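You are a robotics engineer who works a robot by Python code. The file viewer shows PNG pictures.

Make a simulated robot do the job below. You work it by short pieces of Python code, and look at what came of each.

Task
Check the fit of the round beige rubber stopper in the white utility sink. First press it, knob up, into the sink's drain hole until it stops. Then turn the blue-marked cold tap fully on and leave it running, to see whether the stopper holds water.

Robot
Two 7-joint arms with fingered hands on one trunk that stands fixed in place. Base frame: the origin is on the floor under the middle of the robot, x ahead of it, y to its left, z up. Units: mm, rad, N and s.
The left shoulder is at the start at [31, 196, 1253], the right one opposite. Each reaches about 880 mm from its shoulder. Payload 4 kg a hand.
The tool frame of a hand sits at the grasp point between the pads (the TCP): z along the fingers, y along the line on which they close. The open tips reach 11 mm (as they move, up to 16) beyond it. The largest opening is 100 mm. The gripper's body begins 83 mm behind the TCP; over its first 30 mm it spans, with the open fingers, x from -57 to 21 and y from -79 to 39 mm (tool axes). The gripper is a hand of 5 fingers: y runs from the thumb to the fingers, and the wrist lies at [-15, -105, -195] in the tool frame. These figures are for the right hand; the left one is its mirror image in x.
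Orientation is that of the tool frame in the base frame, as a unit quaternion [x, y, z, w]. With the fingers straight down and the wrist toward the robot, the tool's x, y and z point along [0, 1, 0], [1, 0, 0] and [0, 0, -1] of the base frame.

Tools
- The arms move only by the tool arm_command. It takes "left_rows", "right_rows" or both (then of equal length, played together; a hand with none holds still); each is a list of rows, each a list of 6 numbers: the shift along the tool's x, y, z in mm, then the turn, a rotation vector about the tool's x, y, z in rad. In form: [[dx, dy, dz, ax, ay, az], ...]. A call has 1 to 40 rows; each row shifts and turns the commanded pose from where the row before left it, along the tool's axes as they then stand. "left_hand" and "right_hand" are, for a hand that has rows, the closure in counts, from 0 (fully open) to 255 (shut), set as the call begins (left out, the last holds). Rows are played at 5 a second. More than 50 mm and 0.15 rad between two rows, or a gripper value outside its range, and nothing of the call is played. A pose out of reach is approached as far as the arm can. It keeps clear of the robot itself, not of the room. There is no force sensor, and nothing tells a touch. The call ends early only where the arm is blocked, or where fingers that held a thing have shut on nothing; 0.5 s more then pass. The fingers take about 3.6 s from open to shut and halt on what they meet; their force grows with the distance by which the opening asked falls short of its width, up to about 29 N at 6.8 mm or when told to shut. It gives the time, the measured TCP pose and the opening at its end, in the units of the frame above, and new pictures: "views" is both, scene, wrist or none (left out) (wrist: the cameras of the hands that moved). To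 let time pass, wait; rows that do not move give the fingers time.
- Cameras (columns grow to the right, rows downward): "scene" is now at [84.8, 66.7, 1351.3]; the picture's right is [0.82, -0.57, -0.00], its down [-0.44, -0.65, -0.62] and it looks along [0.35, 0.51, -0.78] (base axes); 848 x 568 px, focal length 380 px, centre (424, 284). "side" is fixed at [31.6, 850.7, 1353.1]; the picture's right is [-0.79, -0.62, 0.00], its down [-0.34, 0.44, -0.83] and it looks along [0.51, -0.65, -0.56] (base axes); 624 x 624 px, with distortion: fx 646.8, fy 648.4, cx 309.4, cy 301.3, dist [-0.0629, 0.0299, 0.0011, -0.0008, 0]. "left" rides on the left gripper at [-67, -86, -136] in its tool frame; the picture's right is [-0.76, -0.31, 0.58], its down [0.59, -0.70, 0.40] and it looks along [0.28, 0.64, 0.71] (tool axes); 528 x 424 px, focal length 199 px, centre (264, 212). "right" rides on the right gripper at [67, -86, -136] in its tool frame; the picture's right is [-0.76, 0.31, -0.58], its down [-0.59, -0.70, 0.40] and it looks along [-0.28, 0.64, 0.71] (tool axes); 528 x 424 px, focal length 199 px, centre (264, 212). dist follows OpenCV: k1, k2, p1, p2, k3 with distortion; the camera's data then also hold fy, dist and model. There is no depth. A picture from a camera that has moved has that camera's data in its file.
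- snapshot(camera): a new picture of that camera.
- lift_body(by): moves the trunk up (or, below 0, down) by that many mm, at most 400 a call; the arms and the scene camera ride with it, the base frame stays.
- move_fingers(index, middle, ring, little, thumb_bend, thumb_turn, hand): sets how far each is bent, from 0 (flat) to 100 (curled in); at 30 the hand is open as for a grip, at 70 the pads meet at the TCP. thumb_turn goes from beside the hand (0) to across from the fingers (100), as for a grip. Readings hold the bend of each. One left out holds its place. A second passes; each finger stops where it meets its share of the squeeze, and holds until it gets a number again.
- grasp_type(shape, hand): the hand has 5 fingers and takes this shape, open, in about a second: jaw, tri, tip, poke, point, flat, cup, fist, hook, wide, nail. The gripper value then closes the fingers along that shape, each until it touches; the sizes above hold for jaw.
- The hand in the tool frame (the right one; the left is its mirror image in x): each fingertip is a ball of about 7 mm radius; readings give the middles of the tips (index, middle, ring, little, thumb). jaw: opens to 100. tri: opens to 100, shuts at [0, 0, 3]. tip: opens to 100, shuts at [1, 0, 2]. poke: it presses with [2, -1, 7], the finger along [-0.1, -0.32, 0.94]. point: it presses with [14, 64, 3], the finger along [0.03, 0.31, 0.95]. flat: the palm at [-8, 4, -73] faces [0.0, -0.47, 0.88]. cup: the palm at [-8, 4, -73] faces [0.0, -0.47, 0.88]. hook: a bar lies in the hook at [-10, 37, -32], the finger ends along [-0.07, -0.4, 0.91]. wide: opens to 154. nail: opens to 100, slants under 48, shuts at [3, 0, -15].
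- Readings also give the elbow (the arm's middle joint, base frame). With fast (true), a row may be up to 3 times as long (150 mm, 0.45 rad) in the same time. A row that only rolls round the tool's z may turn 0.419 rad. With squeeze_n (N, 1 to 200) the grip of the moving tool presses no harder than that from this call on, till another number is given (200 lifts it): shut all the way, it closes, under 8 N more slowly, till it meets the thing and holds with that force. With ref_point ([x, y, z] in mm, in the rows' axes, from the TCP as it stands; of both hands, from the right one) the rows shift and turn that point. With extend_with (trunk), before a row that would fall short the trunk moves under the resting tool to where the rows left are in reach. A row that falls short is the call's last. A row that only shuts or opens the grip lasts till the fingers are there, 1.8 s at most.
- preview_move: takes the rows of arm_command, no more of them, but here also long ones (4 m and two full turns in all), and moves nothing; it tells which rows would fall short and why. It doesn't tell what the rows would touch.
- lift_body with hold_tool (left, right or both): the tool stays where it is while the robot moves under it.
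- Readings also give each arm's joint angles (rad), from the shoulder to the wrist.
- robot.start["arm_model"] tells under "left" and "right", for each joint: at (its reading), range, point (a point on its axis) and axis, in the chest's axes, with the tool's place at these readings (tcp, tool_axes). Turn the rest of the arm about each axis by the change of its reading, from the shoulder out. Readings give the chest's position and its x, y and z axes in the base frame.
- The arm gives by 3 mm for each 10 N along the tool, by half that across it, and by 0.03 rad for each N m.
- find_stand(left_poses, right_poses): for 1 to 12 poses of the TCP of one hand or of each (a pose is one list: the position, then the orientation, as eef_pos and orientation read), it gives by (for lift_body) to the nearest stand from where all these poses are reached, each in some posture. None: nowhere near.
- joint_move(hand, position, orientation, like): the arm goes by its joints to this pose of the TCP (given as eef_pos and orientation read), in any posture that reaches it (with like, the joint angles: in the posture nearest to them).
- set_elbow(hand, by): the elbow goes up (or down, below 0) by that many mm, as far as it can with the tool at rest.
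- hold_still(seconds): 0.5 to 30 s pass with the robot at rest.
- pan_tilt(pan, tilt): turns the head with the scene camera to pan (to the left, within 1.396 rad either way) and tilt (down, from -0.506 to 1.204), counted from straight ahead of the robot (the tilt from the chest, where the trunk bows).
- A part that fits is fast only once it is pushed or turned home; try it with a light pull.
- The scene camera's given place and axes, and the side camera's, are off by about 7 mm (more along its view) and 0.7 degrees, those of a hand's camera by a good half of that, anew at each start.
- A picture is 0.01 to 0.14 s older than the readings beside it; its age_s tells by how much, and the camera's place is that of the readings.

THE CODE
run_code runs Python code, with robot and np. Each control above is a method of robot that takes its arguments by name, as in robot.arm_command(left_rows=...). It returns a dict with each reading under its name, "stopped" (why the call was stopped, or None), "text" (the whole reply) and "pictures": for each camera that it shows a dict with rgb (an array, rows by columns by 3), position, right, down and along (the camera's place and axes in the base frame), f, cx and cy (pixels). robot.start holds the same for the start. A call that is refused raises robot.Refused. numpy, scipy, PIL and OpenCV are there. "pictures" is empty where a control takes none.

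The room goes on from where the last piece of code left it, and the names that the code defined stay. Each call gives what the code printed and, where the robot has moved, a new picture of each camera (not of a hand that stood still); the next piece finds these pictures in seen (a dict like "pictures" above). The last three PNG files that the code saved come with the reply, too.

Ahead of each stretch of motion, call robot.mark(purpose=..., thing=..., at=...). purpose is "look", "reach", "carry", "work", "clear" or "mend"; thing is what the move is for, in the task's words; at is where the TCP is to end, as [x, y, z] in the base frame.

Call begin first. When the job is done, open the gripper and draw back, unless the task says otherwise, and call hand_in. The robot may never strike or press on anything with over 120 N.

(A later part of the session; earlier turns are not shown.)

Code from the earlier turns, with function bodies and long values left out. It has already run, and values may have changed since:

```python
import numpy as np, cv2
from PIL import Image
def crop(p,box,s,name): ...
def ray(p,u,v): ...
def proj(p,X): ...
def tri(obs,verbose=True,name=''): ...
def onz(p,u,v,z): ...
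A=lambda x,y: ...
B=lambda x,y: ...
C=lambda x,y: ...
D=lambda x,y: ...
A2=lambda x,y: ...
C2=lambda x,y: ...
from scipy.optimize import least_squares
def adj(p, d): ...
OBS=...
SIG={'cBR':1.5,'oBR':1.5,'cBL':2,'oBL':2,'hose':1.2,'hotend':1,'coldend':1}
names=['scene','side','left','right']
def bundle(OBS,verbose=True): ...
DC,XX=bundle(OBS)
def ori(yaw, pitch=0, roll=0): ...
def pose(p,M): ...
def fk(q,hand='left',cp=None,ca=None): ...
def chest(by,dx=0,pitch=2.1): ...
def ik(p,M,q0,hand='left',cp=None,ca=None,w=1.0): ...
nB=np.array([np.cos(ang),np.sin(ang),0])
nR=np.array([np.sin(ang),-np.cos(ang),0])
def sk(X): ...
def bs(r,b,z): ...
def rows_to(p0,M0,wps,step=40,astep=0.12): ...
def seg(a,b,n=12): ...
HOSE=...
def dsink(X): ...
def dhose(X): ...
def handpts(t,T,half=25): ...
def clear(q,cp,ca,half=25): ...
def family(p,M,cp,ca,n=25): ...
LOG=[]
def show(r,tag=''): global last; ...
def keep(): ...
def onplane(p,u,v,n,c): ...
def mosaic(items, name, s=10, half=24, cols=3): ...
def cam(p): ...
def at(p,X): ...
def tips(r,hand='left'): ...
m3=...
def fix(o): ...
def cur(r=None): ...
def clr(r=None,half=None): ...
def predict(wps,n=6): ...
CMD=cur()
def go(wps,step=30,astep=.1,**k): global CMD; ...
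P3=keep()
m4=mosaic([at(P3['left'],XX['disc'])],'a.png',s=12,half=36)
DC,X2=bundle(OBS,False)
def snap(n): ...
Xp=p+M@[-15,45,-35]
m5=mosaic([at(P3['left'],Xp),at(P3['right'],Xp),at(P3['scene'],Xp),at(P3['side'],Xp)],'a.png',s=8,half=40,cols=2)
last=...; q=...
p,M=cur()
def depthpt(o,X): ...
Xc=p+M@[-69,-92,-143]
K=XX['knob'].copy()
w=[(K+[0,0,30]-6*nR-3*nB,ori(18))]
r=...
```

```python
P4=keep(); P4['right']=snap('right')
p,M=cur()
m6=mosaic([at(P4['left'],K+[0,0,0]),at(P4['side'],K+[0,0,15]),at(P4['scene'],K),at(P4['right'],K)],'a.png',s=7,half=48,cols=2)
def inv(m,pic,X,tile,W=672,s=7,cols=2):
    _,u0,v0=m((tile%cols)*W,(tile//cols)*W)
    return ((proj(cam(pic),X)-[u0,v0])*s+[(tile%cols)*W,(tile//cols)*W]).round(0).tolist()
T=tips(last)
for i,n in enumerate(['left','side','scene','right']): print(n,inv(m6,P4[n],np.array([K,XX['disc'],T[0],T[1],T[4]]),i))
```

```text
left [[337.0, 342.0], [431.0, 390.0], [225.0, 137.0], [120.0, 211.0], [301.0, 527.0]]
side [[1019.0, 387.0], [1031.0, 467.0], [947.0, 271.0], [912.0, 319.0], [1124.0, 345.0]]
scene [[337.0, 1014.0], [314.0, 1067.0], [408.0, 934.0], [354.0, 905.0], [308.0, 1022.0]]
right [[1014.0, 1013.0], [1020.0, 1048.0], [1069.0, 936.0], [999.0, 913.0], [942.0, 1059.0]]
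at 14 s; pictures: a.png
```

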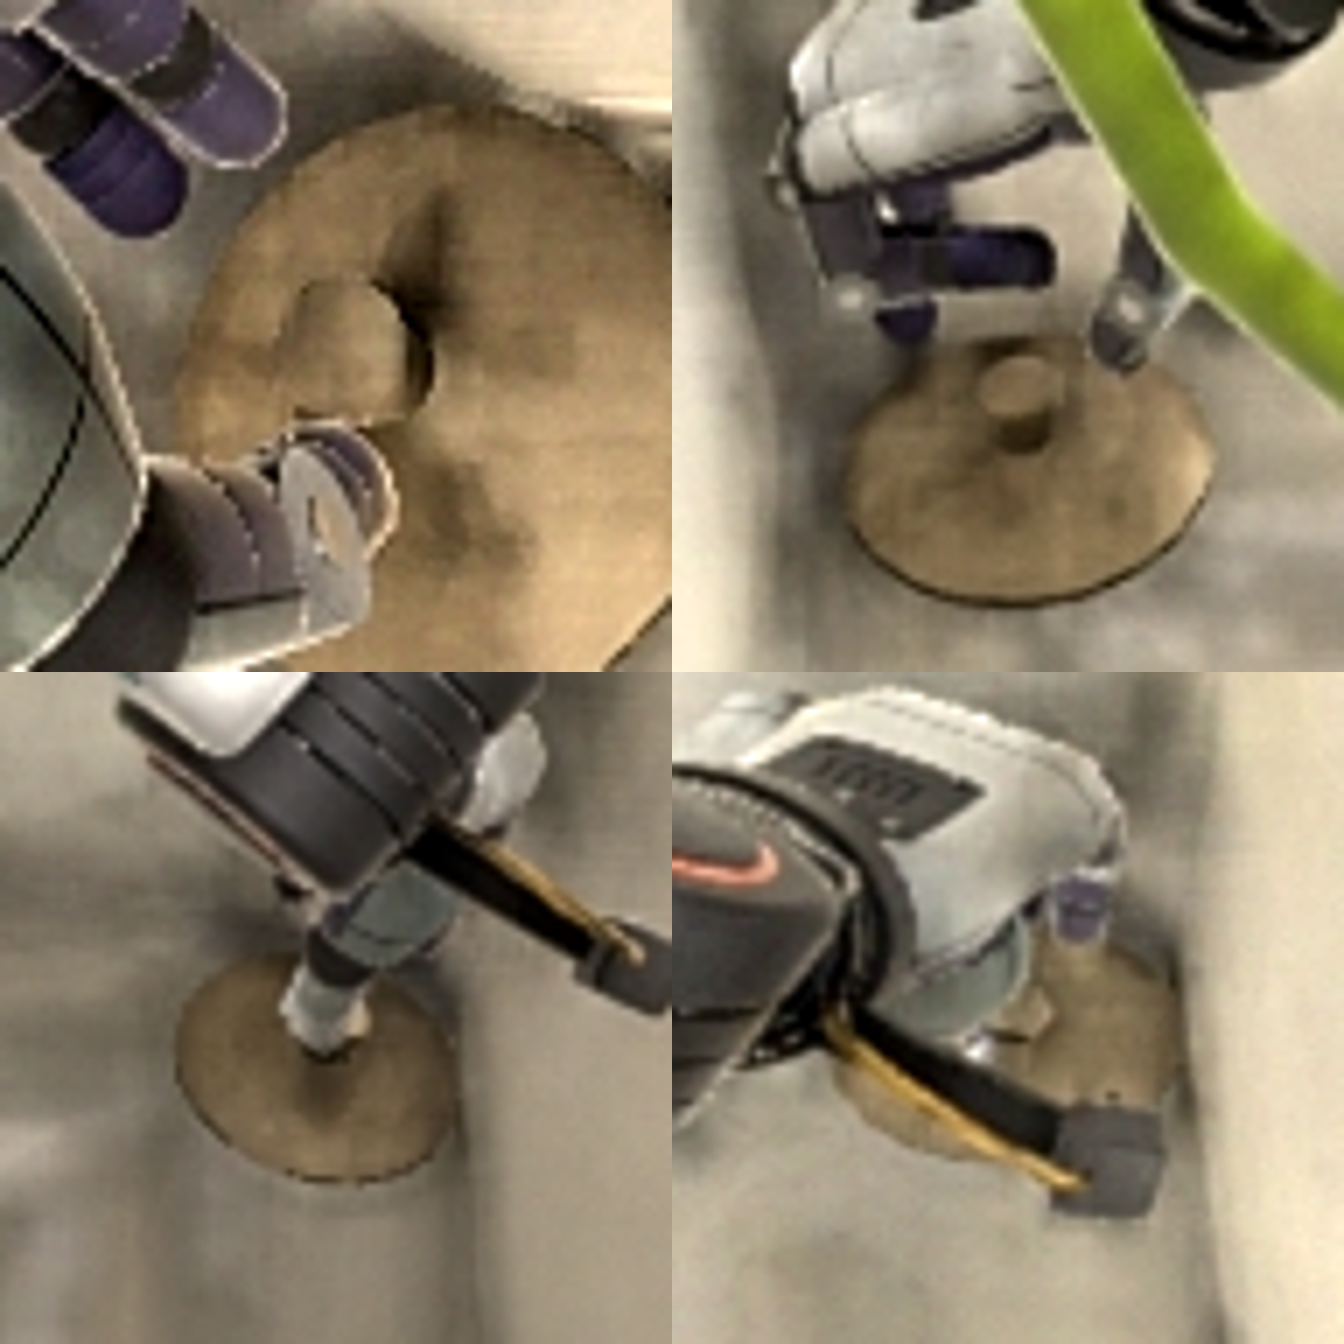

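```python
KNOWN=[(tips(LOG[2])[0],m3(1085,628),1.2),(tips(LOG[2])[1],m3(988,725),1.2),(tips(LOG[2])[4],m3(187,620),1.5),(tips(LOG[2])[4],m3(662,632),1.5),
 (tips(LOG[3])[0],m5(540,545),1.2),(tips(LOG[3])[0],m5(941,445),1.),(tips(LOG[4])[1],m5(988,1193),1.),
 (T[0],m6(237,118),1.2),(T[1],m6(138,185),1.2),(T[4],m6(335,490),3),(T[1],m6(906,315),1.),(T[4],m6(1117,342),1.5),(T[0],m6(1080,915),1.)]
OBS['knob']+=[m6(340,346),m6(1018,386)]
def bundle(OBS,verbose=True):
    keys=list(OBS)
    X0=np.array([tri(OBS[k],False) for k in keys])
    def f(x):
        d={n:x[6*i:6*i+6] for i,n in enumerate(names)}
        X=x[24:].reshape(-1,3); r=[]
        for n in names:
            s=1 if n in('scene','side') else .6
            r+=list(d[n]/(s*np.array([4.5,4.5,7,.007,.007,.007])))
        for k,Xk in zip(keys,X):
            for p,u,v in OBS[k]:
                r+=list((proj(adj(p,d[p['name']]),Xk)[0]-[u,v])/SIG.get(k,.5))
        for Xk,(p,u,v),sg in KNOWN:
            r+=list((proj(adj(p,d[p['name']]),Xk)[0]-[u,v])/sg)
        return np.array(r)
    s=least_squares(f,np.r_[np.zeros(24),X0.ravel()],x_scale='jac')
    cov=np.linalg.inv(s.jac.T@s.jac); sdv=np.sqrt(np.diag(cov))
    d={n:s.x[6*i:6*i+6] for i,n in enumerate(names)}
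    X=dict(zip(keys,s.x[24:].reshape(-1,3)))
    if verbose:
        for n in names: print(n,d[n][:3].round(1),np.degrees(d[n][3:]).round(2))
        for i,k in enumerate(keys): print(k,X[k].round(1),'sd',sdv[24+3*i:27+3*i].round(1),[tuple((proj(adj(p,d[p['name']]),X[k])[0]-[u,v]).round(1).tolist()) for p,u,v in OBS[k]])
        print([(p['name'],(proj(adj(p,d[p['name']]),Xk)[0]-[u,v]).round(1).tolist()) for Xk,(p,u,v),sg in KNOWN])
    return d,X
DC,X2=bundle(OBS); XX.update(X2); K=XX['knob'].copy()
print('knob in tool',M.T@(K-p))
```

```text
scene [-3.  -1.4 -7.5] [ 0.09 -0.28 -0.08]
side [-2.5  1.5 -3.1] [-0.31  0.27  0.17]
left [-3.4  2.1  1.8] [0.09 0.35 0.05]
right [-1.1  5.3 -0.9] [-0.37  0.09 -0.33]
knob [615.  318.5 576.9] sd [0.8 0.7 1.2] [(0.2, -0.1), (0.2, 0.3), (-0.7, -0.6), (1.0, -0.1), (0.4, 0.4), (-0.2, -0.6), (-0.5, 0.4), (0.2, -0.0), (-0.3, 0.1), (-0.1, -0.1), (0.2, 0.1)]
disc [614.3 317.9 549.8] sd [1.  0.8 1.6] [(-0.6, -0.0), (0.4, -0.1), (-0.6, 0.2), (0.2, 0.1), (-0.3, 0.3), (0.8, -0.3), (0.7, 0.3), (0.2, 0.1), (-0.8, 0.1)]
drain [380.  348.8 550.4] sd [1.  1.  1.5] [(-0.4, -0.2), (0.5, 0.2), (0.1, -0.1), (-0.1, -0.3), (0.3, 0.0), (-0.2, 0.1)]
red [540.6 571.6 930. ] sd [1.4 1.1 1.5] [(-0.1, -0.1), (-0.1, -0.0), (0.4, -0.1), (-0.1, 0.0)]
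blue [621.2 490.6 930.3] sd [1.3 1.3 1.4] [(0.1, 0.0), (0.1, -0.1), (0.0, -0.2), (0.0, 0.1)]
hose [459.  364.5 710.8] sd [2.  1.7 3. ] [(-0.4, 1.0), (-0.3, -0.7), (-0.5, 0.6)]
cBR [731.  328.9 856.8] sd [2.8 1.6 2.6] [(0.1, 0.0), (-0.6, 0.4), (-0.5, 1.6), (-0.6, -0.9)]
oBR [806.  366.1 857. ] sd [4.3 2.2 3.4] [(-0.2, -0.1), (0.8, -0.2), (-0.3, -0.1)]
cBL [359.6 693.1 860.1] sd [3.2 2.3 4.3] [(-0.8, 0.9), (-0.3, -0.4)]
oBL [399.4 770.7 856.4] sd [3.7 2.2 4.7] [(-0.8, 0.9), (-0.3, -0.3)]
hotend [498.9 612.1 926.5] sd [1.9 1.4 2.1] [(-0.0, -0.1), (0.4, 0.3), (-0.8, -0.6)]
coldend [663.2 448.9 927.2] sd [4.6 2.3 3.9] [(0.1, -0.2), (0.2, 0.3)]
[('left', [0.4, 0.1]), ('left', [1.0, 0.6]), ('side', [0.2, 0.6]), ('scene', [0.2, -0.9]), ('left', [0.5, 2.4]), ('right', [-1.4, 0.1]), ('side', [0.2, 0.3]), ('left', [-0.3, -1.5]), ('left', [-1.1, -0.4]), ('left', [-3.3, -0.1]), ('side', [-0.5, -0.8]), ('side', [-0.5, -1.0]), ('right', [0.6, 1.9])]
knob in tool [ 0.47474534  0.85783155 28.63511768]
at 14 s; pictures: none, as the robot has not moved
```

```python
O=XX['drain']*[1,1,0]; HOSE=HOSE+[-3.5,-1,-5]
err=cur()[0]-CMD[0]
G=np.array([K[0],K[1],573.0])
robot.mark(purpose='reach',thing='rubber stopper',at=G.round(0).tolist())
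r=go([(G-err,ori(18))],step=12)
if r['stopped'] is None and np.linalg.norm(cur()[0]-G)<3:
    r=robot.arm_command(left_rows=[[0]*6],left_hand=255,squeeze_n=15); show(r)
```

```text
t 15.4 stop None pos [613.  318.9 571.8] sk [187. 142. 572.] yaw 18.3 z [ 0.    -0.003 -1.   ] w 33.7
   q [1.251, 0.611, -2.143, 1.045, 0.531, -0.503, 1.785] elbow [ -64.  -31. 1008.] chest [29.1, 0.3, 1142.6] [0.9956, 0.0002, -0.0934] R [538.2, 61.9, 1007.2]
   bend [56.0, 56.0, 93.0, 96.0, 57.0, 100.0] tips [[-9.1, 25.2, 4.0], [9.0, 25.3, 3.4], [23.4, -17.6, -41.1], [32.5, -15.5, -49.1], [0.5, -25.5, 2.8]]
   err [-0.9 -1.2 -2.2] [-0.16 -0.03  0.3 ]
   clr {'cam': (2, 127), 'fing': (0, 177), 'knuck': (4, 120), 'thumb': (42, 111), 'base': (44, 46), 'wrist': (52, 39), 'fore': (67, 32), 'upper': (174, 125)}
 t 17.8 stop None pos [615.2 320.9 572.3] sk [187. 145. 572.] yaw 18.3 z [-0.001 -0.004 -1.   ] w 11.6
   q [1.25, 0.611, -2.142, 1.04, 0.534, -0.497, 1.782] elbow [ -64.  -31. 1008.] chest [29.0, 0.3, 1142.6] [0.9956, -0.0005, -0.0935] R [538.0, 62.6, 1006.8]
   bend [67.0, 67.0, 100.0, 100.0, 66.0, 100.0] tips [[-7.8, 12.0, 3.0], [8.6, 10.7, 3.3], [23.1, -19.2, -52.4], [32.3, -17.9, -61.2], [-1.2, -11.2, 2.0]]
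at 18 s; pictures: scene, left, side
```

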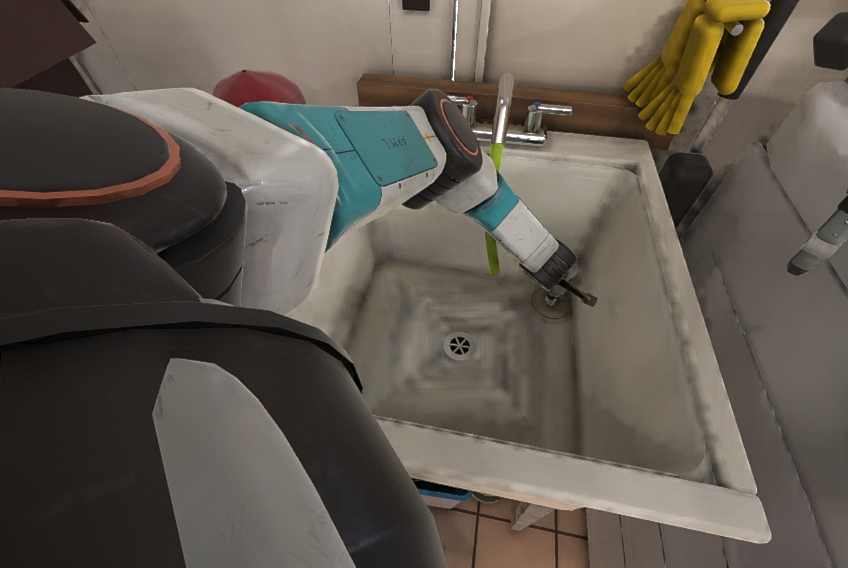

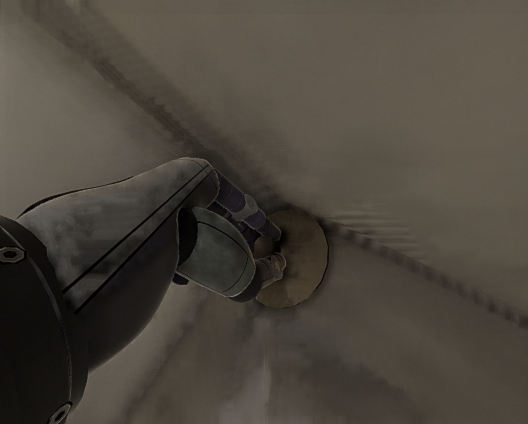

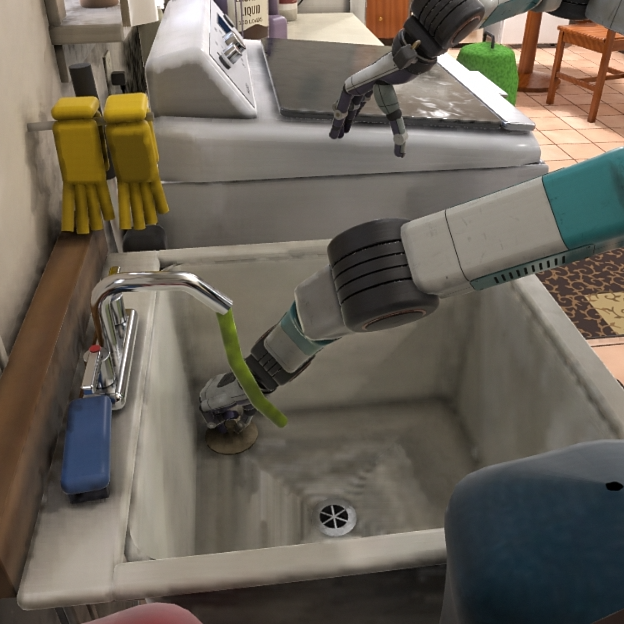

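```python
P5=keep(); P5['right']=snap('right')
m7=mosaic([at(P5['left'],K+[0,0,-15]),at(P5['side'],K),at(P5['scene'],K),at(P5['right'],K)],'a.png',s=6,half=56,cols=2)
CARRY=[(bs(178,132,600),ori(18)),(bs(150,50,610),ori(18)),(bs(115,-5,610),ori(19)),(bs(60,-20,607),ori(20)),(bs(0,0,595),ori(20))]
predict(CARRY)
print(robot.preview_move(left_rows=rows_to(*CMD,CARRY,20))['text'])
```

```text
pred [ 1.31  0.7  -2.14  1.23  0.49 -0.59  1.8 ] 0.0 [ -89.  -17. 1030.] {'cam': (14, 121), 'fing': (9, 156), 'knuck': (16, 103), 'thumb': (55, 92), 'base': (56, 43), 'wrist': (64, 39), 'fore': (78, 36), 'upper': (172, 137)}
pred [ 1.29  0.82 -2.12  1.6   0.29 -0.84  1.96] 0.0 [-130.  -13. 1035.] {'cam': (42, 140), 'fing': (45, 84), 'knuck': (48, 44), 'thumb': (84, 86), 'base': (84, 39), 'wrist': (92, 51), 'fore': (107, 84), 'upper': (150, 160)}
pred [ 1.24  0.89 -2.12  1.81  0.17 -1.    2.06] 0.0 [-157.  -16. 1030.] {'cam': (75, 165), 'fing': (80, 50), 'knuck': (84, 30), 'thumb': (118, 111), 'base': (118, 66), 'wrist': (126, 85), 'fore': (124, 121), 'upper': (132, 177)}
pred [ 1.2   1.01 -2.15  1.91  0.05 -1.03  2.13] 0.0 [-199.  -21. 1034.] {'cam': (93, 161), 'fing': (136, 44), 'knuck': (139, 26), 'thumb': (171, 117), 'base': (138, 77), 'wrist': (111, 100), 'fore': (92, 144), 'upper': (120, 212)}
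pred [ 1.16  1.13 -2.19  1.88 -0.08 -0.91  2.17] 0.0 [-241.  -30. 1044.] {'cam': (112, 137), 'fing': (141, 64), 'knuck': (149, 35), 'thumb': (190, 115), 'base': (153, 81), 'wrist': (130, 103), 'fore': (55, 143), 'upper': (124, 253)}
every row is in reach
left fingertips at the last pose, as now bent (base frame): [[395.0, 343.0, 591.0], [388.0, 359.0, 590.0], [355.0, 361.0, 647.0], [354.0, 371.0, 656.0], [370.0, 342.0, 592.0]]
at 18 s; pictures: scene, side, a.png
```

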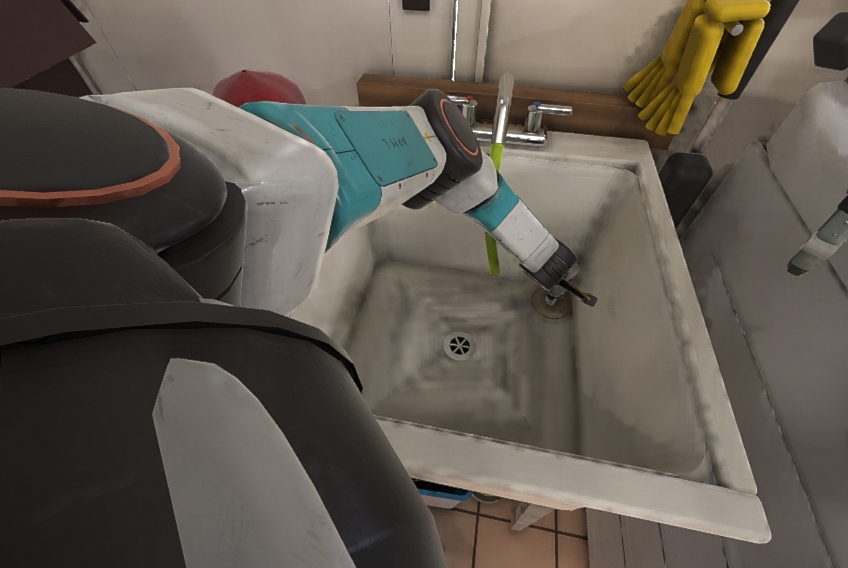

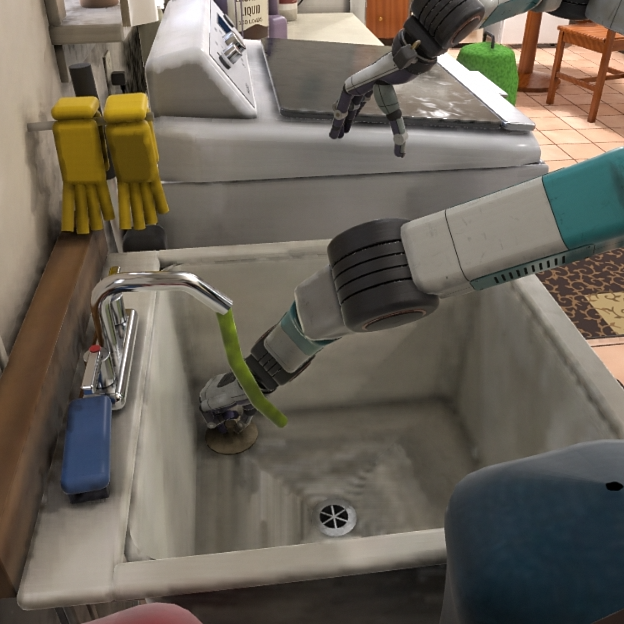

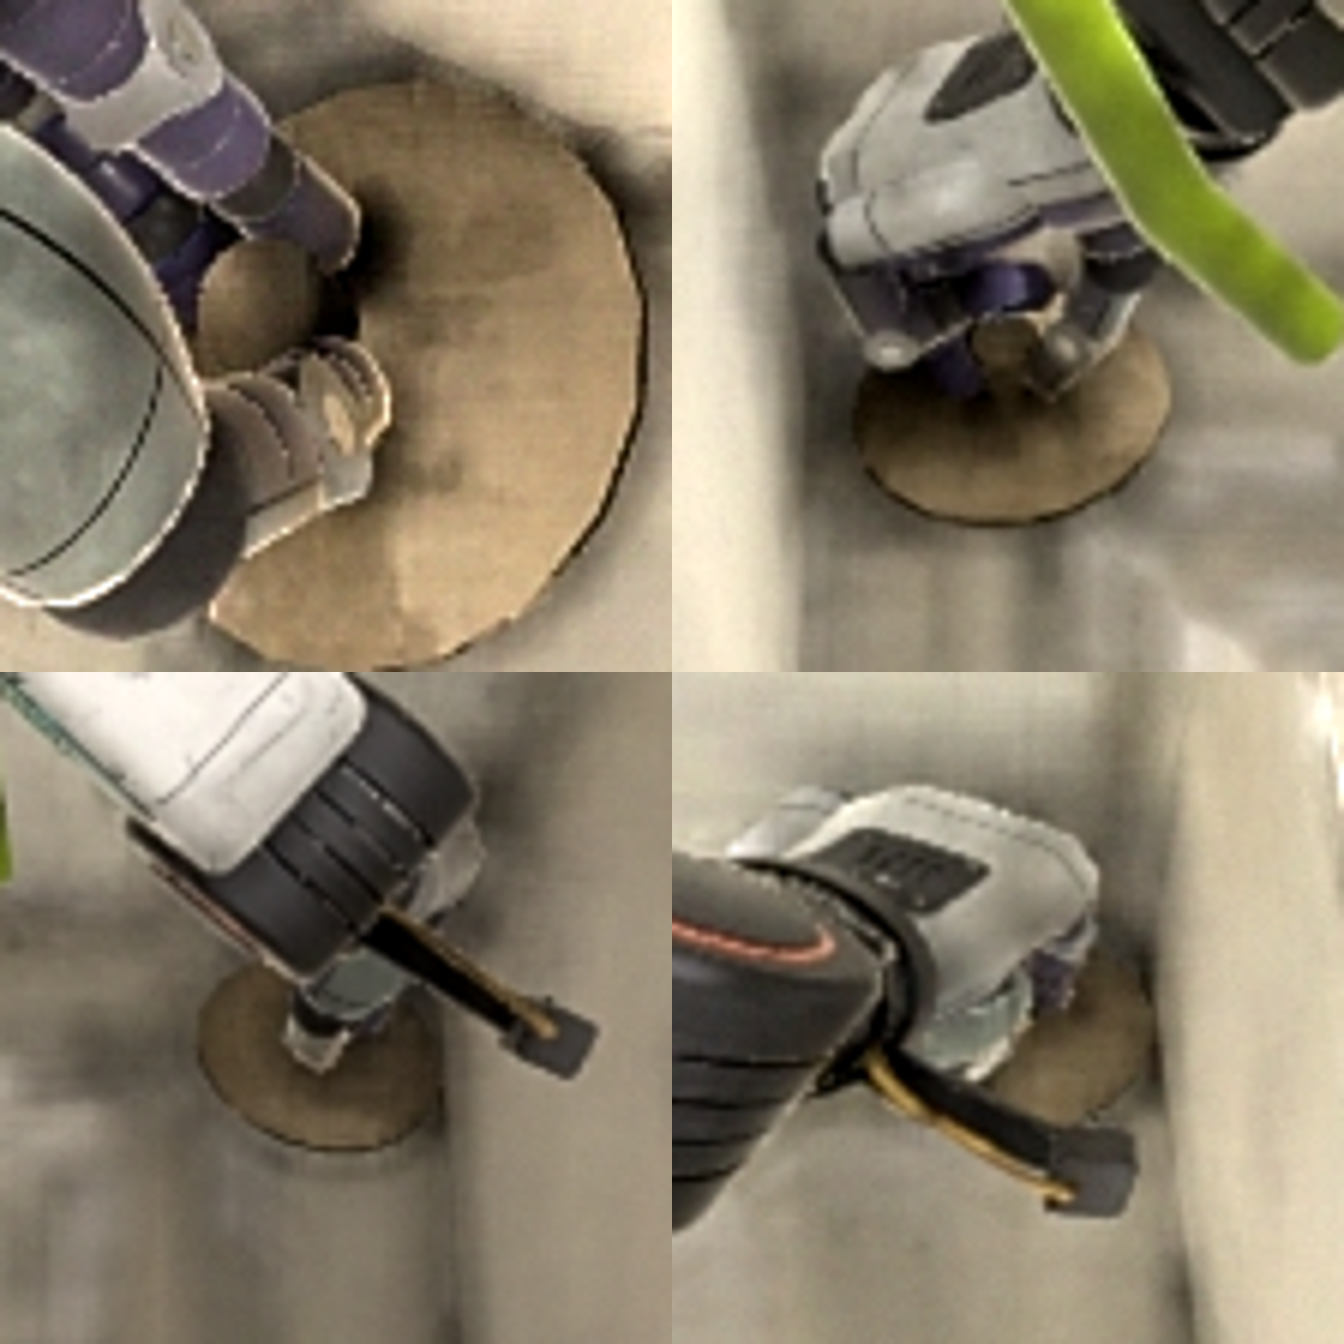

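```python
Dr=XX['drain'].copy()
robot.mark(purpose='carry',thing='rubber stopper',at=[float(Dr[0].round()),float(Dr[1].round()),575.0])
CARRY=[(bs(182,138,586),ori(18)),(bs(175,122,602),ori(18)),(bs(150,50,608),ori(18)),(bs(115,-2,608),ori(18)),(bs(60,-18,606),ori(18)),(bs(0,0,600),ori(18))]
r=go(CARRY,step=20)
```

```text
t 22.6 stop None pos [381.7 344.8 599.7] sk [  4.  -2. 600.] yaw 18.3 z [-0.001 -0.004 -1.   ] w 7.2
   q [1.119, 1.157, -2.115, 1.895, -0.077, -0.892, 2.105] elbow [-249.  -34. 1044.] chest [29.0, 0.3, 1142.6] [0.9956, 0.0003, -0.0934] R [538.0, 62.4, 1007.8]
   bend [68.0, 67.0, 100.0, 100.0, 67.0, 100.0] tips [[-9.6, 10.1, 3.2], [10.0, 10.6, 3.9], [22.7, -18.8, -55.0], [32.3, -17.9, -61.2], [0.0, -12.4, 2.3]]
   err [ 1.7 -4.  -0.3] [-0.25  0.04  0.3 ]
   clr {'cam': (112, 138), 'fing': (155, 67), 'knuck': (148, 31), 'thumb': (192, 103), 'base': (155, 79), 'wrist': (132, 102), 'fore': (52, 143), 'upper': (123, 261)}
at 23 s; pictures: scene, left, side
```

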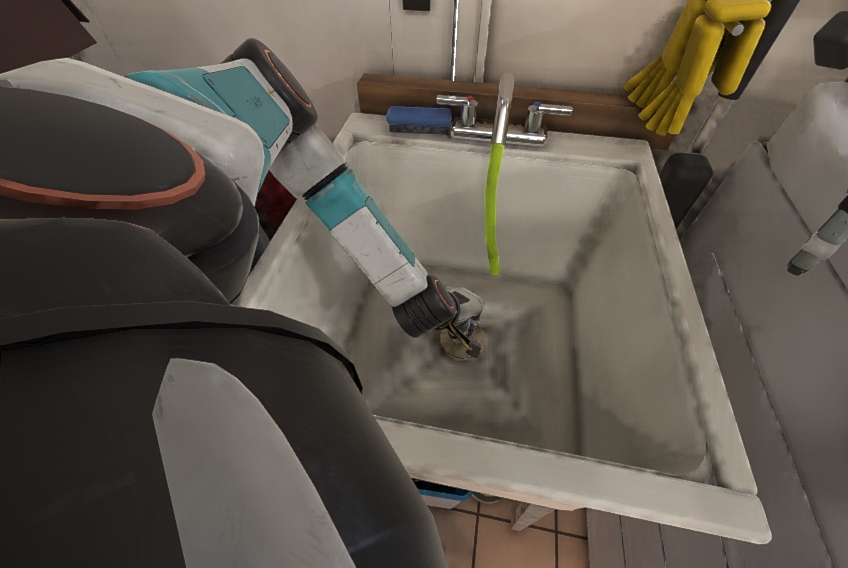

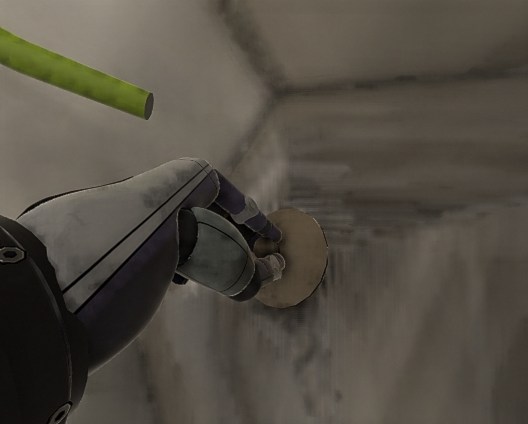

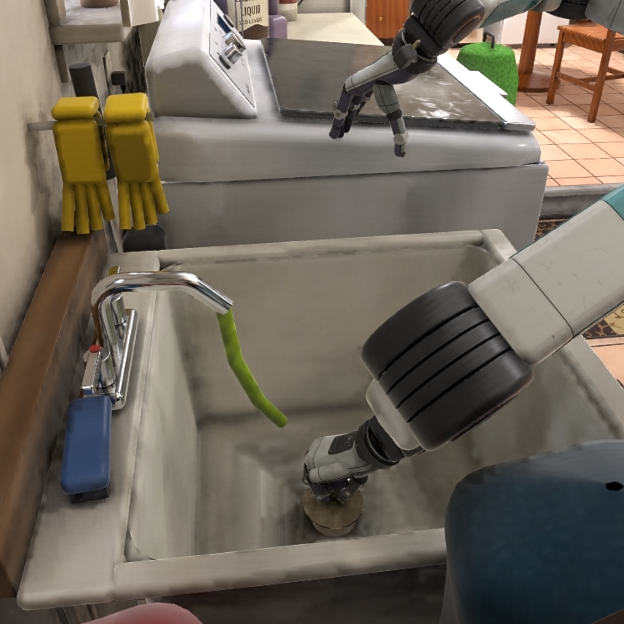

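```python
P6=keep(); P6['right']=snap('right')
p,M=cur(); Xc=p+[0,0,-22]
m8=mosaic([at(P6['left'],Xc),at(P6['side'],Xc),at(P6['scene'],Xc),at(P5['left'],XX['disc'])],'a.png',s=6,half=56,cols=2)
from scipy.ndimage import map_coordinates, gaussian_filter
def circle(c,n,rad,N=72):
    n=np.array(n,float); n/=np.linalg.norm(n); a=np.cross([0,1,0],n); a/=np.linalg.norm(a); b=np.cross(n,a)
    t=np.linspace(0,2*np.pi,N,endpoint=False); return c+rad*(np.cos(t)[:,None]*a+np.sin(t)[:,None]*b)
from PIL import ImageDraw
def overlay(name,m,pics,sets,W,s,cols):
    im=Image.open(name); d=ImageDraw.Draw(im)
    for i,pc in enumerate(pics):
        if pc is None: continue
        for X,col in sets:
            for u,v in inv(m,pc,X,i,W,s,cols):
                if (i%cols)*W<=u<(i%cols+1)*W and (i//cols)*W<=v<(i//cols+1)*W: d.ellipse((u-1.5,v-1.5,u+1.5,v+1.5),fill=col)
    im.save('b.png')
overlay('a.png',m8,[P6['left'],P6['side'],P6['scene']],[(circle(Xc,[0,0,1],45,36),'red'),(circle(Dr,[0,0,1],34,36),'cyan')],672,6,2)
```

```text
at 23 s; pictures: a.png, b.png
```

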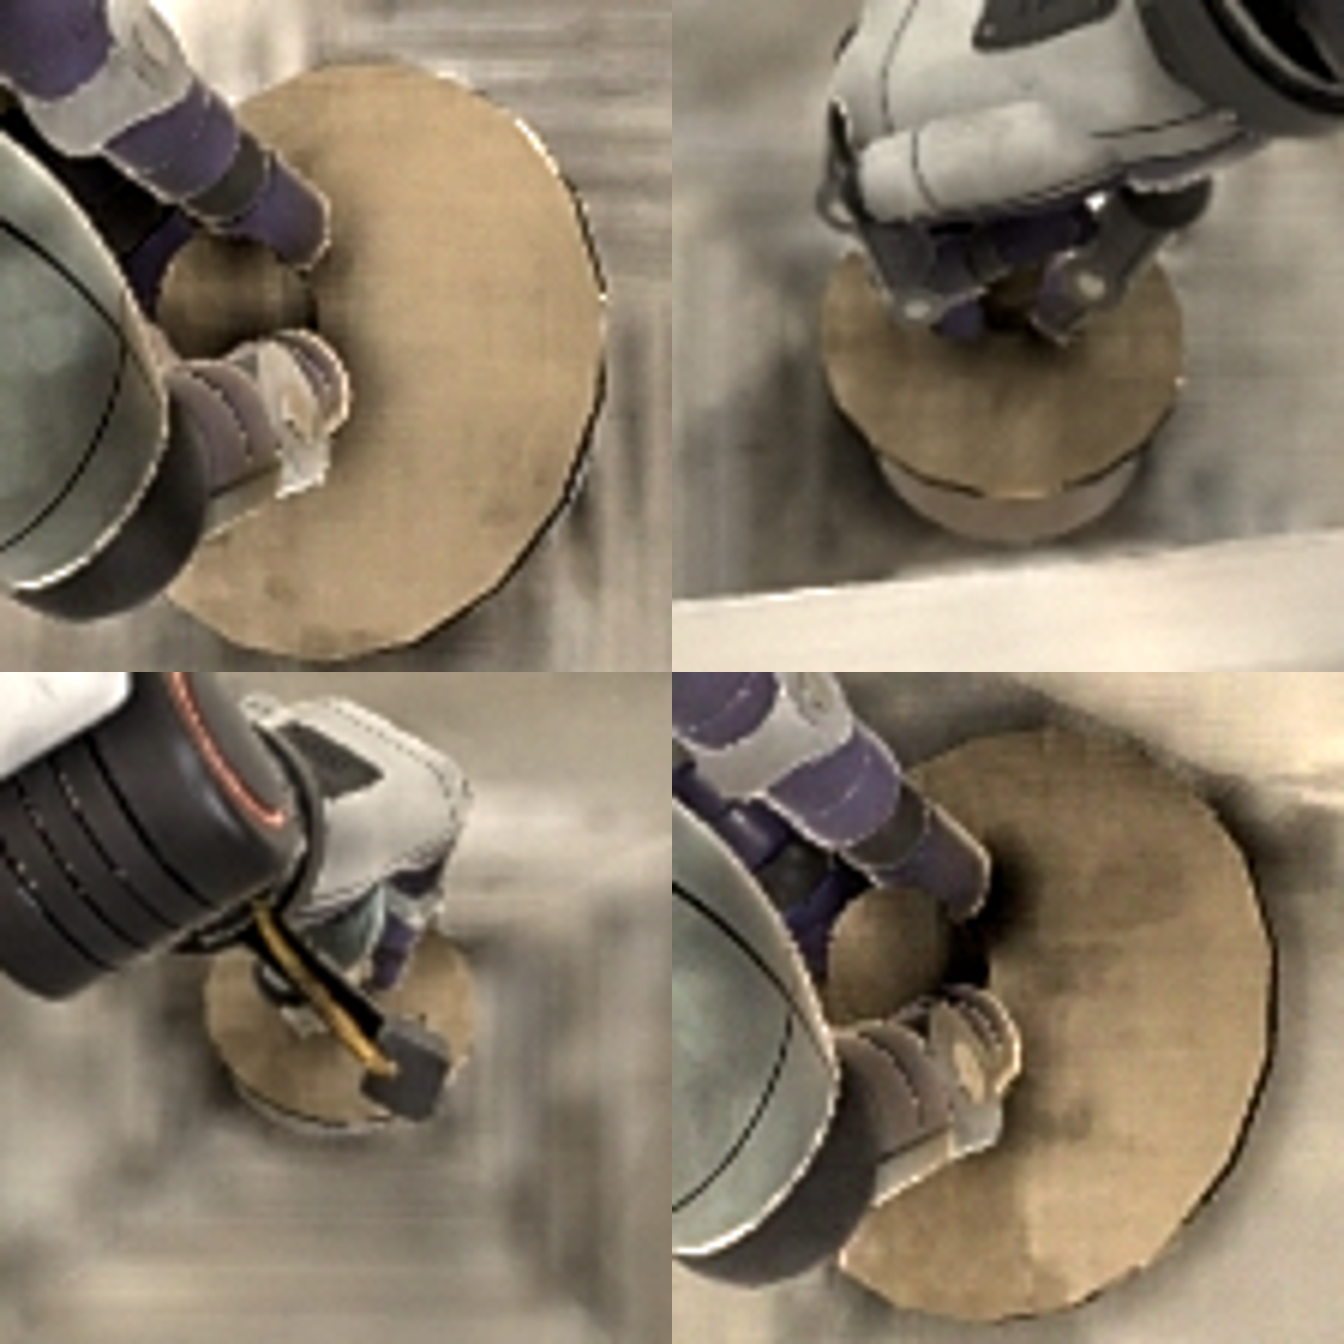

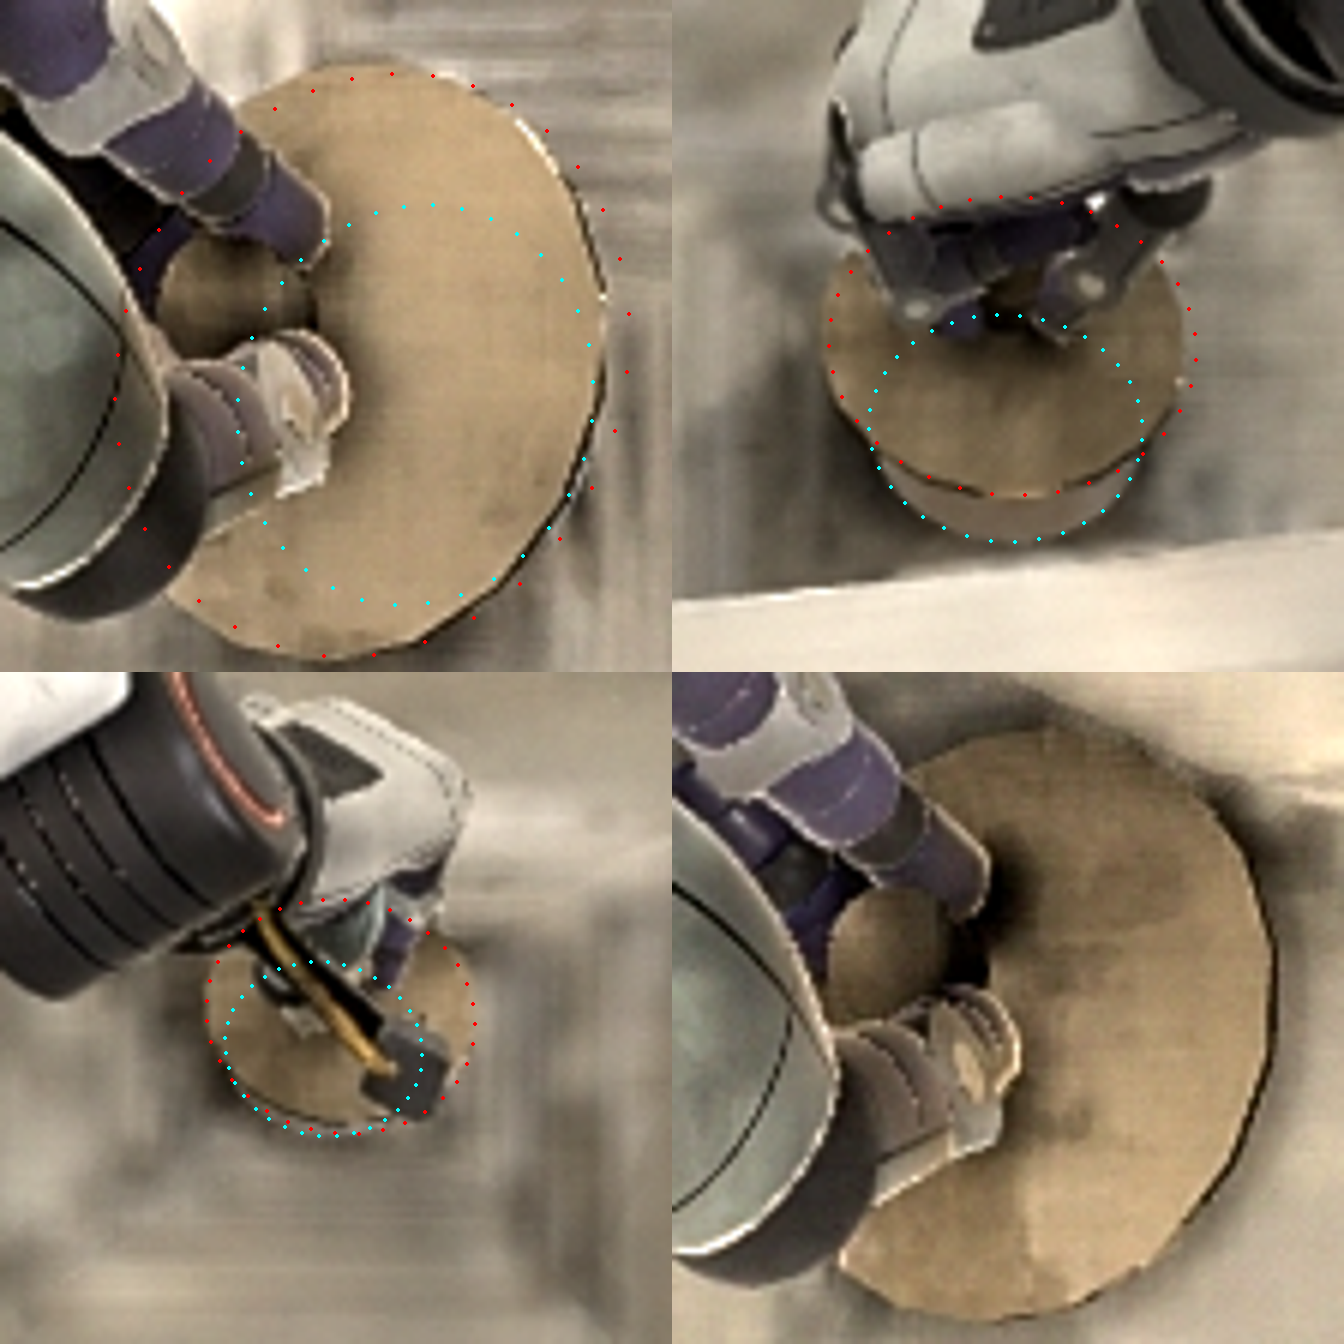

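```python
def fitdisc(pts,c0,rad=None,level=False):
    def f(x):
        C=circle(x[:3],[x[3],x[4],1],x[5],720); r=[]; cache={}
        for p_,u,v in pts:
            if id(p_) not in cache: cache[id(p_)]=proj(cam(p_),C)
            uv=cache[id(p_)]; dd=np.linalg.norm(uv-[u,v],axis=1); i=dd.argmin()
            t=uv[(i+1)%720]-uv[i-1]; t/=np.linalg.norm(t); e=np.array([u,v])-uv[i]
            r.append(t[0]*e[1]-t[1]*e[0])
        if rad: r.append(10*(x[5]-rad))
        if level: r+=[1000*x[3],1000*x[4]]
        return np.array(r)
    s=least_squares(f,np.r_[c0,0,0,45],x_scale=[1,1,1,.02,.02,1],diff_step=None)
    print('centre',s.x[:3].round(1),'tilt deg',np.degrees(s.x[3:5]).round(1),'r',s.x[5].round(1),'rms',np.sqrt(np.mean(s.fun**2)).round(2))
    return s.x
pts=[m8(*a) for a in [(245,100),(300,73),(375,62),(450,77),(520,120),(570,190),(602,290),(598,385),(565,490),(495,585),(420,638),(330,658),(240,645),(175,603),
 (845,260),(823,320),(830,392),(880,455),(945,487),(1020,496),(1100,475),(1160,425),(1183,350),(1165,275),
 (215,955),(204,1000),(220,1060),(260,1103),(320,1126),(365,1122),(470,1040),(470,985),(445,937)]]
x=fitdisc(pts,Xc); x2=fitdisc(pts,Xc,level=True)
print('in tool',M.T@(x[:3]-p),'to drain',Dr-x[:3],Dr-x2[:3])
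```

```text
centre [382.2 347.6 581. ] tilt deg [-1.9 -0.3] r 45.4 rms 0.38
centre [382.3 347.6 580.9] tilt deg [-0. -0.] r 45.7 rms 0.46
in tool [ 2.60701413  1.41688069 18.64838021] to drain [ -2.21519151   1.1556211  -30.63245564] [ -2.34269055   1.20301756 -30.52098932]
at 23 s; pictures: none, as the robot has not moved
```

```python
tgt=CMD[0]+[-2.2,1.2,-23]
r=go([(tgt,ori(18))],step=8)
```

```text
t 23.6 stop None pos [379.2 346.7 575.8] sk [  1.  -2. 576.] yaw 18.3 z [-0.001 -0.004 -1.   ] w 7.2
   q [1.056, 1.115, -2.101, 1.822, -0.124, -0.871, 2.159] elbow [-242.  -38. 1028.] chest [28.9, 0.4, 1142.6] [0.9956, -0.0006, -0.0935] R [539.0, 62.9, 1008.1]
   bend [68.0, 67.0, 100.0, 100.0, 67.0, 100.0] tips [[-9.6, 10.1, 3.2], [10.0, 10.6, 3.9], [22.7, -18.8, -55.0], [32.3, -17.9, -61.2], [0.0, -12.4, 2.3]]
   err [ 1.4 -3.3 -1.2] [-0.25  0.04  0.3 ]
   clr {'cam': (108, 139), 'fing': (156, 89), 'knuck': (149, 50), 'thumb': (188, 121), 'base': (150, 81), 'wrist': (129, 101), 'fore': (43, 139), 'upper': (108, 251)}
at 24 s; pictures: scene, left, side
```

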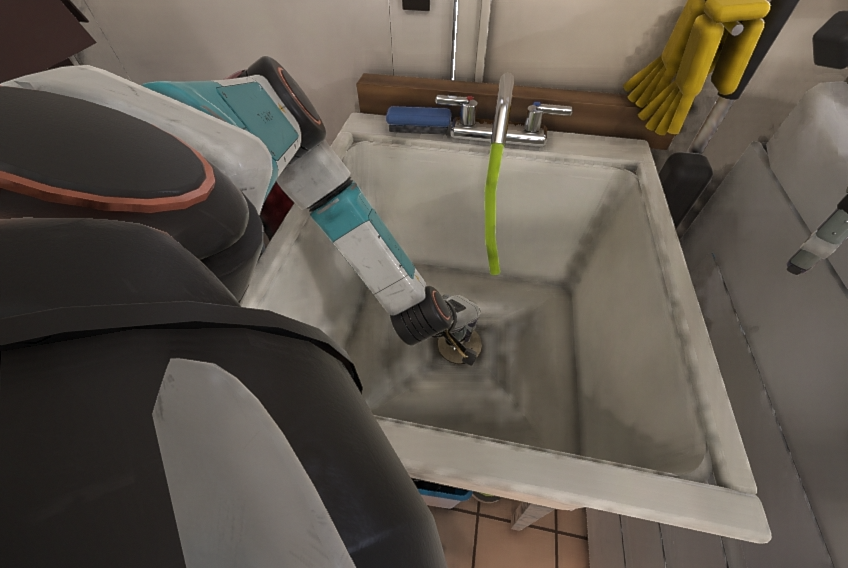

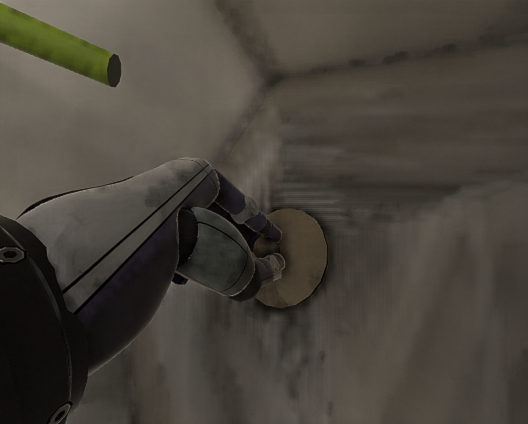

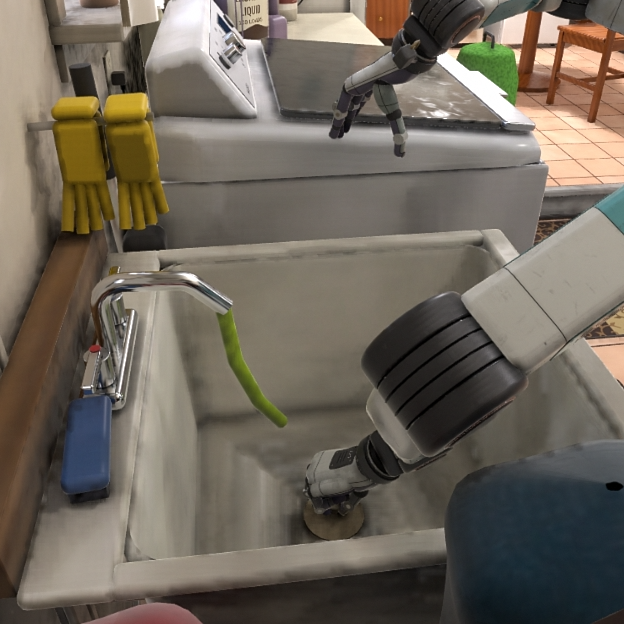

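```python
P7=keep()
robot.mark(purpose='work',thing='rubber stopper',at=[379.0,347.0,567.0])
r=go([(CMD[0]+[0,0,-11],ori(18))],step=3)
```

```text
t 24.8 stop None pos [380.1 348.3 572.8] sk [  0.  -0. 573.] yaw 18.5 z [ 0.004  0.002 -1.   ] w 8.2
   q [1.061, 1.098, -2.121, 1.799, -0.134, -0.871, 2.185] elbow [-237.  -36. 1029.] chest [26.3, -1.1, 1143.3] [0.9958, -0.0002, -0.0918] R [536.4, 61.7, 1007.0]
   bend [69.0, 69.0, 100.0, 100.0, 66.0, 100.0] tips [[-8.2, 9.5, 3.0], [8.8, 9.9, 3.0], [22.7, -18.8, -55.0], [32.3, -17.9, -61.2], [0.3, -12.2, 2.1]]
   err [ 2.3 -1.7  6.8] [ 0.12 -0.23  0.48]
   clr {'cam': (107, 139), 'fing': (155, 93), 'knuck': (149, 53), 'thumb': (187, 123), 'base': (149, 83), 'wrist': (127, 101), 'fore': (43, 139), 'upper': (107, 248)}
at 25 s; pictures: scene, left, side
```

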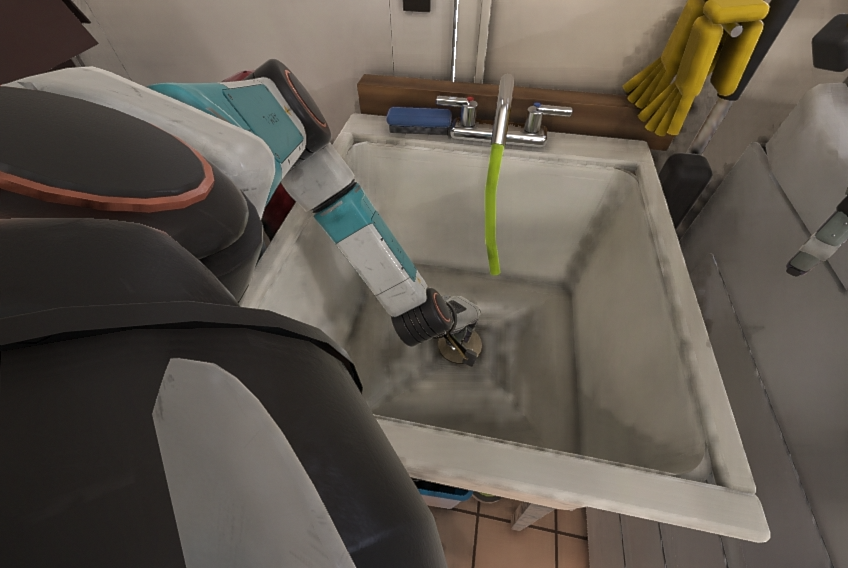

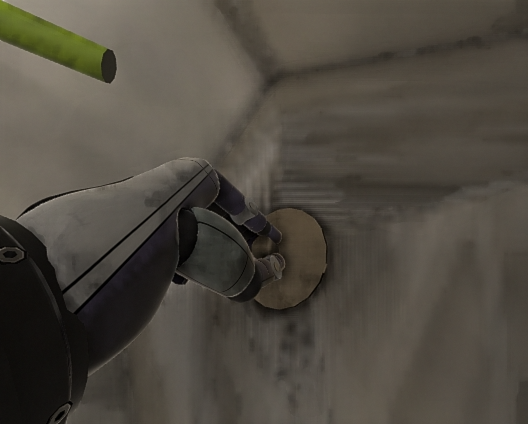

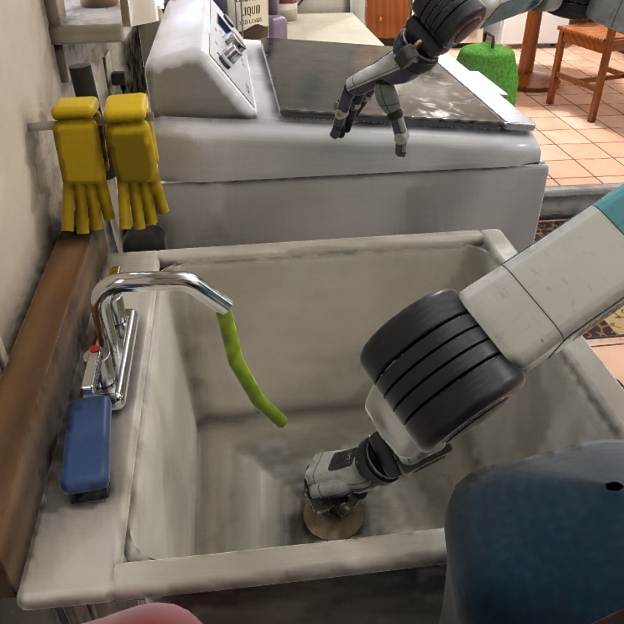

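```python
P8=keep()
p,M=cur(); Xc=np.array([Dr[0],Dr[1],554.])
m9=mosaic([at(P8['left'],Xc),at(P8['side'],Xc),at(P8['scene'],Xc),at(P7['side'],Xc)],'a.png',s=6,half=56,cols=2)
def edgepts(pic,x,search=3,thr=4,N=72):
    g=gaussian_filter(np.asarray(pic['rgb']).astype(float),(.6,.6,0))
    f=(g[...,0]-g[...,2])/(g.sum(2)/3+8)*100
    uv=proj(cam(pic),circle(x[:3],[x[3],x[4],1],x[5],N)); out=[]
    for i in range(N):
        t=uv[(i+1)%N]-uv[i-1]; n=np.array([t[1],-t[0]]); n/=np.linalg.norm(n)
        if n@(uv[i]-uv.mean(0))<0: n=-n
        s=np.arange(-search-2,search+2.01,.25); pr=map_coordinates(f,[uv[i,1]+s*n[1],uv[i,0]+s*n[0]],order=1)
        ins,outs=pr[:6].mean(),pr[-6:].mean()
        if ins>25 and ins-outs>thr*2:
            mid=(ins+outs)/2; k=np.where((pr[:-1]>=mid)&(pr[1:]<mid))[0]
            if len(k)==1: ss=s[k[0]]+.25*(pr[k[0]]-mid)/(pr[k[0]]-pr[k[0]+1]); out.append((pic,*(uv[i]+ss*n)))
    return out
def meas(P,c,cams=('left','side','scene')):
    x=np.r_[c,0,0,45.4]
    for it in range(2):
        pts=sum([edgepts(P[n],x) for n in cams],[]); print(len(pts),end=' ')
        x=fitdisc(pts,x[:3])
    return x
x6=meas(P6,[382.2,347.6,581]); x7=meas(P7,[379.7,349.5,557]); x8=meas(P8,Xc)
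overlay('a.png',m9,[P8['left'],P8['side'],P8['scene']],[(circle(x8[:3],[x8[3],x8[4],1],45.4,36),'red'),(circle(Dr,[0,0,1],34,36),'cyan')],672,6,2)
print(Dr)
```

```text
134 centre [382.  347.8 579.8] tilt deg [-2.   1.7] r 45.8 rms 0.76
138 centre [382.  347.7 579.6] tilt deg [-1.9  2.5] r 45.8 rms 0.78
143 centre [379.7 349.  557. ] tilt deg [-0.9  2.7] r 46.3 rms 1.09
145 centre [379.7 348.8 556.5] tilt deg [-0.5  3.3] r 46.4 rms 1.02
140 centre [381.  348.3 554.9] tilt deg [0.7 4.3] r 46.4 rms 1.09
145 centre [381.2 348.4 555.4] tilt deg [0.1 4.8] r 46.5 rms 1.13
[379.99805039 348.79337831 550.4060901 ]
at 25 s; pictures: a.png, b.png
```

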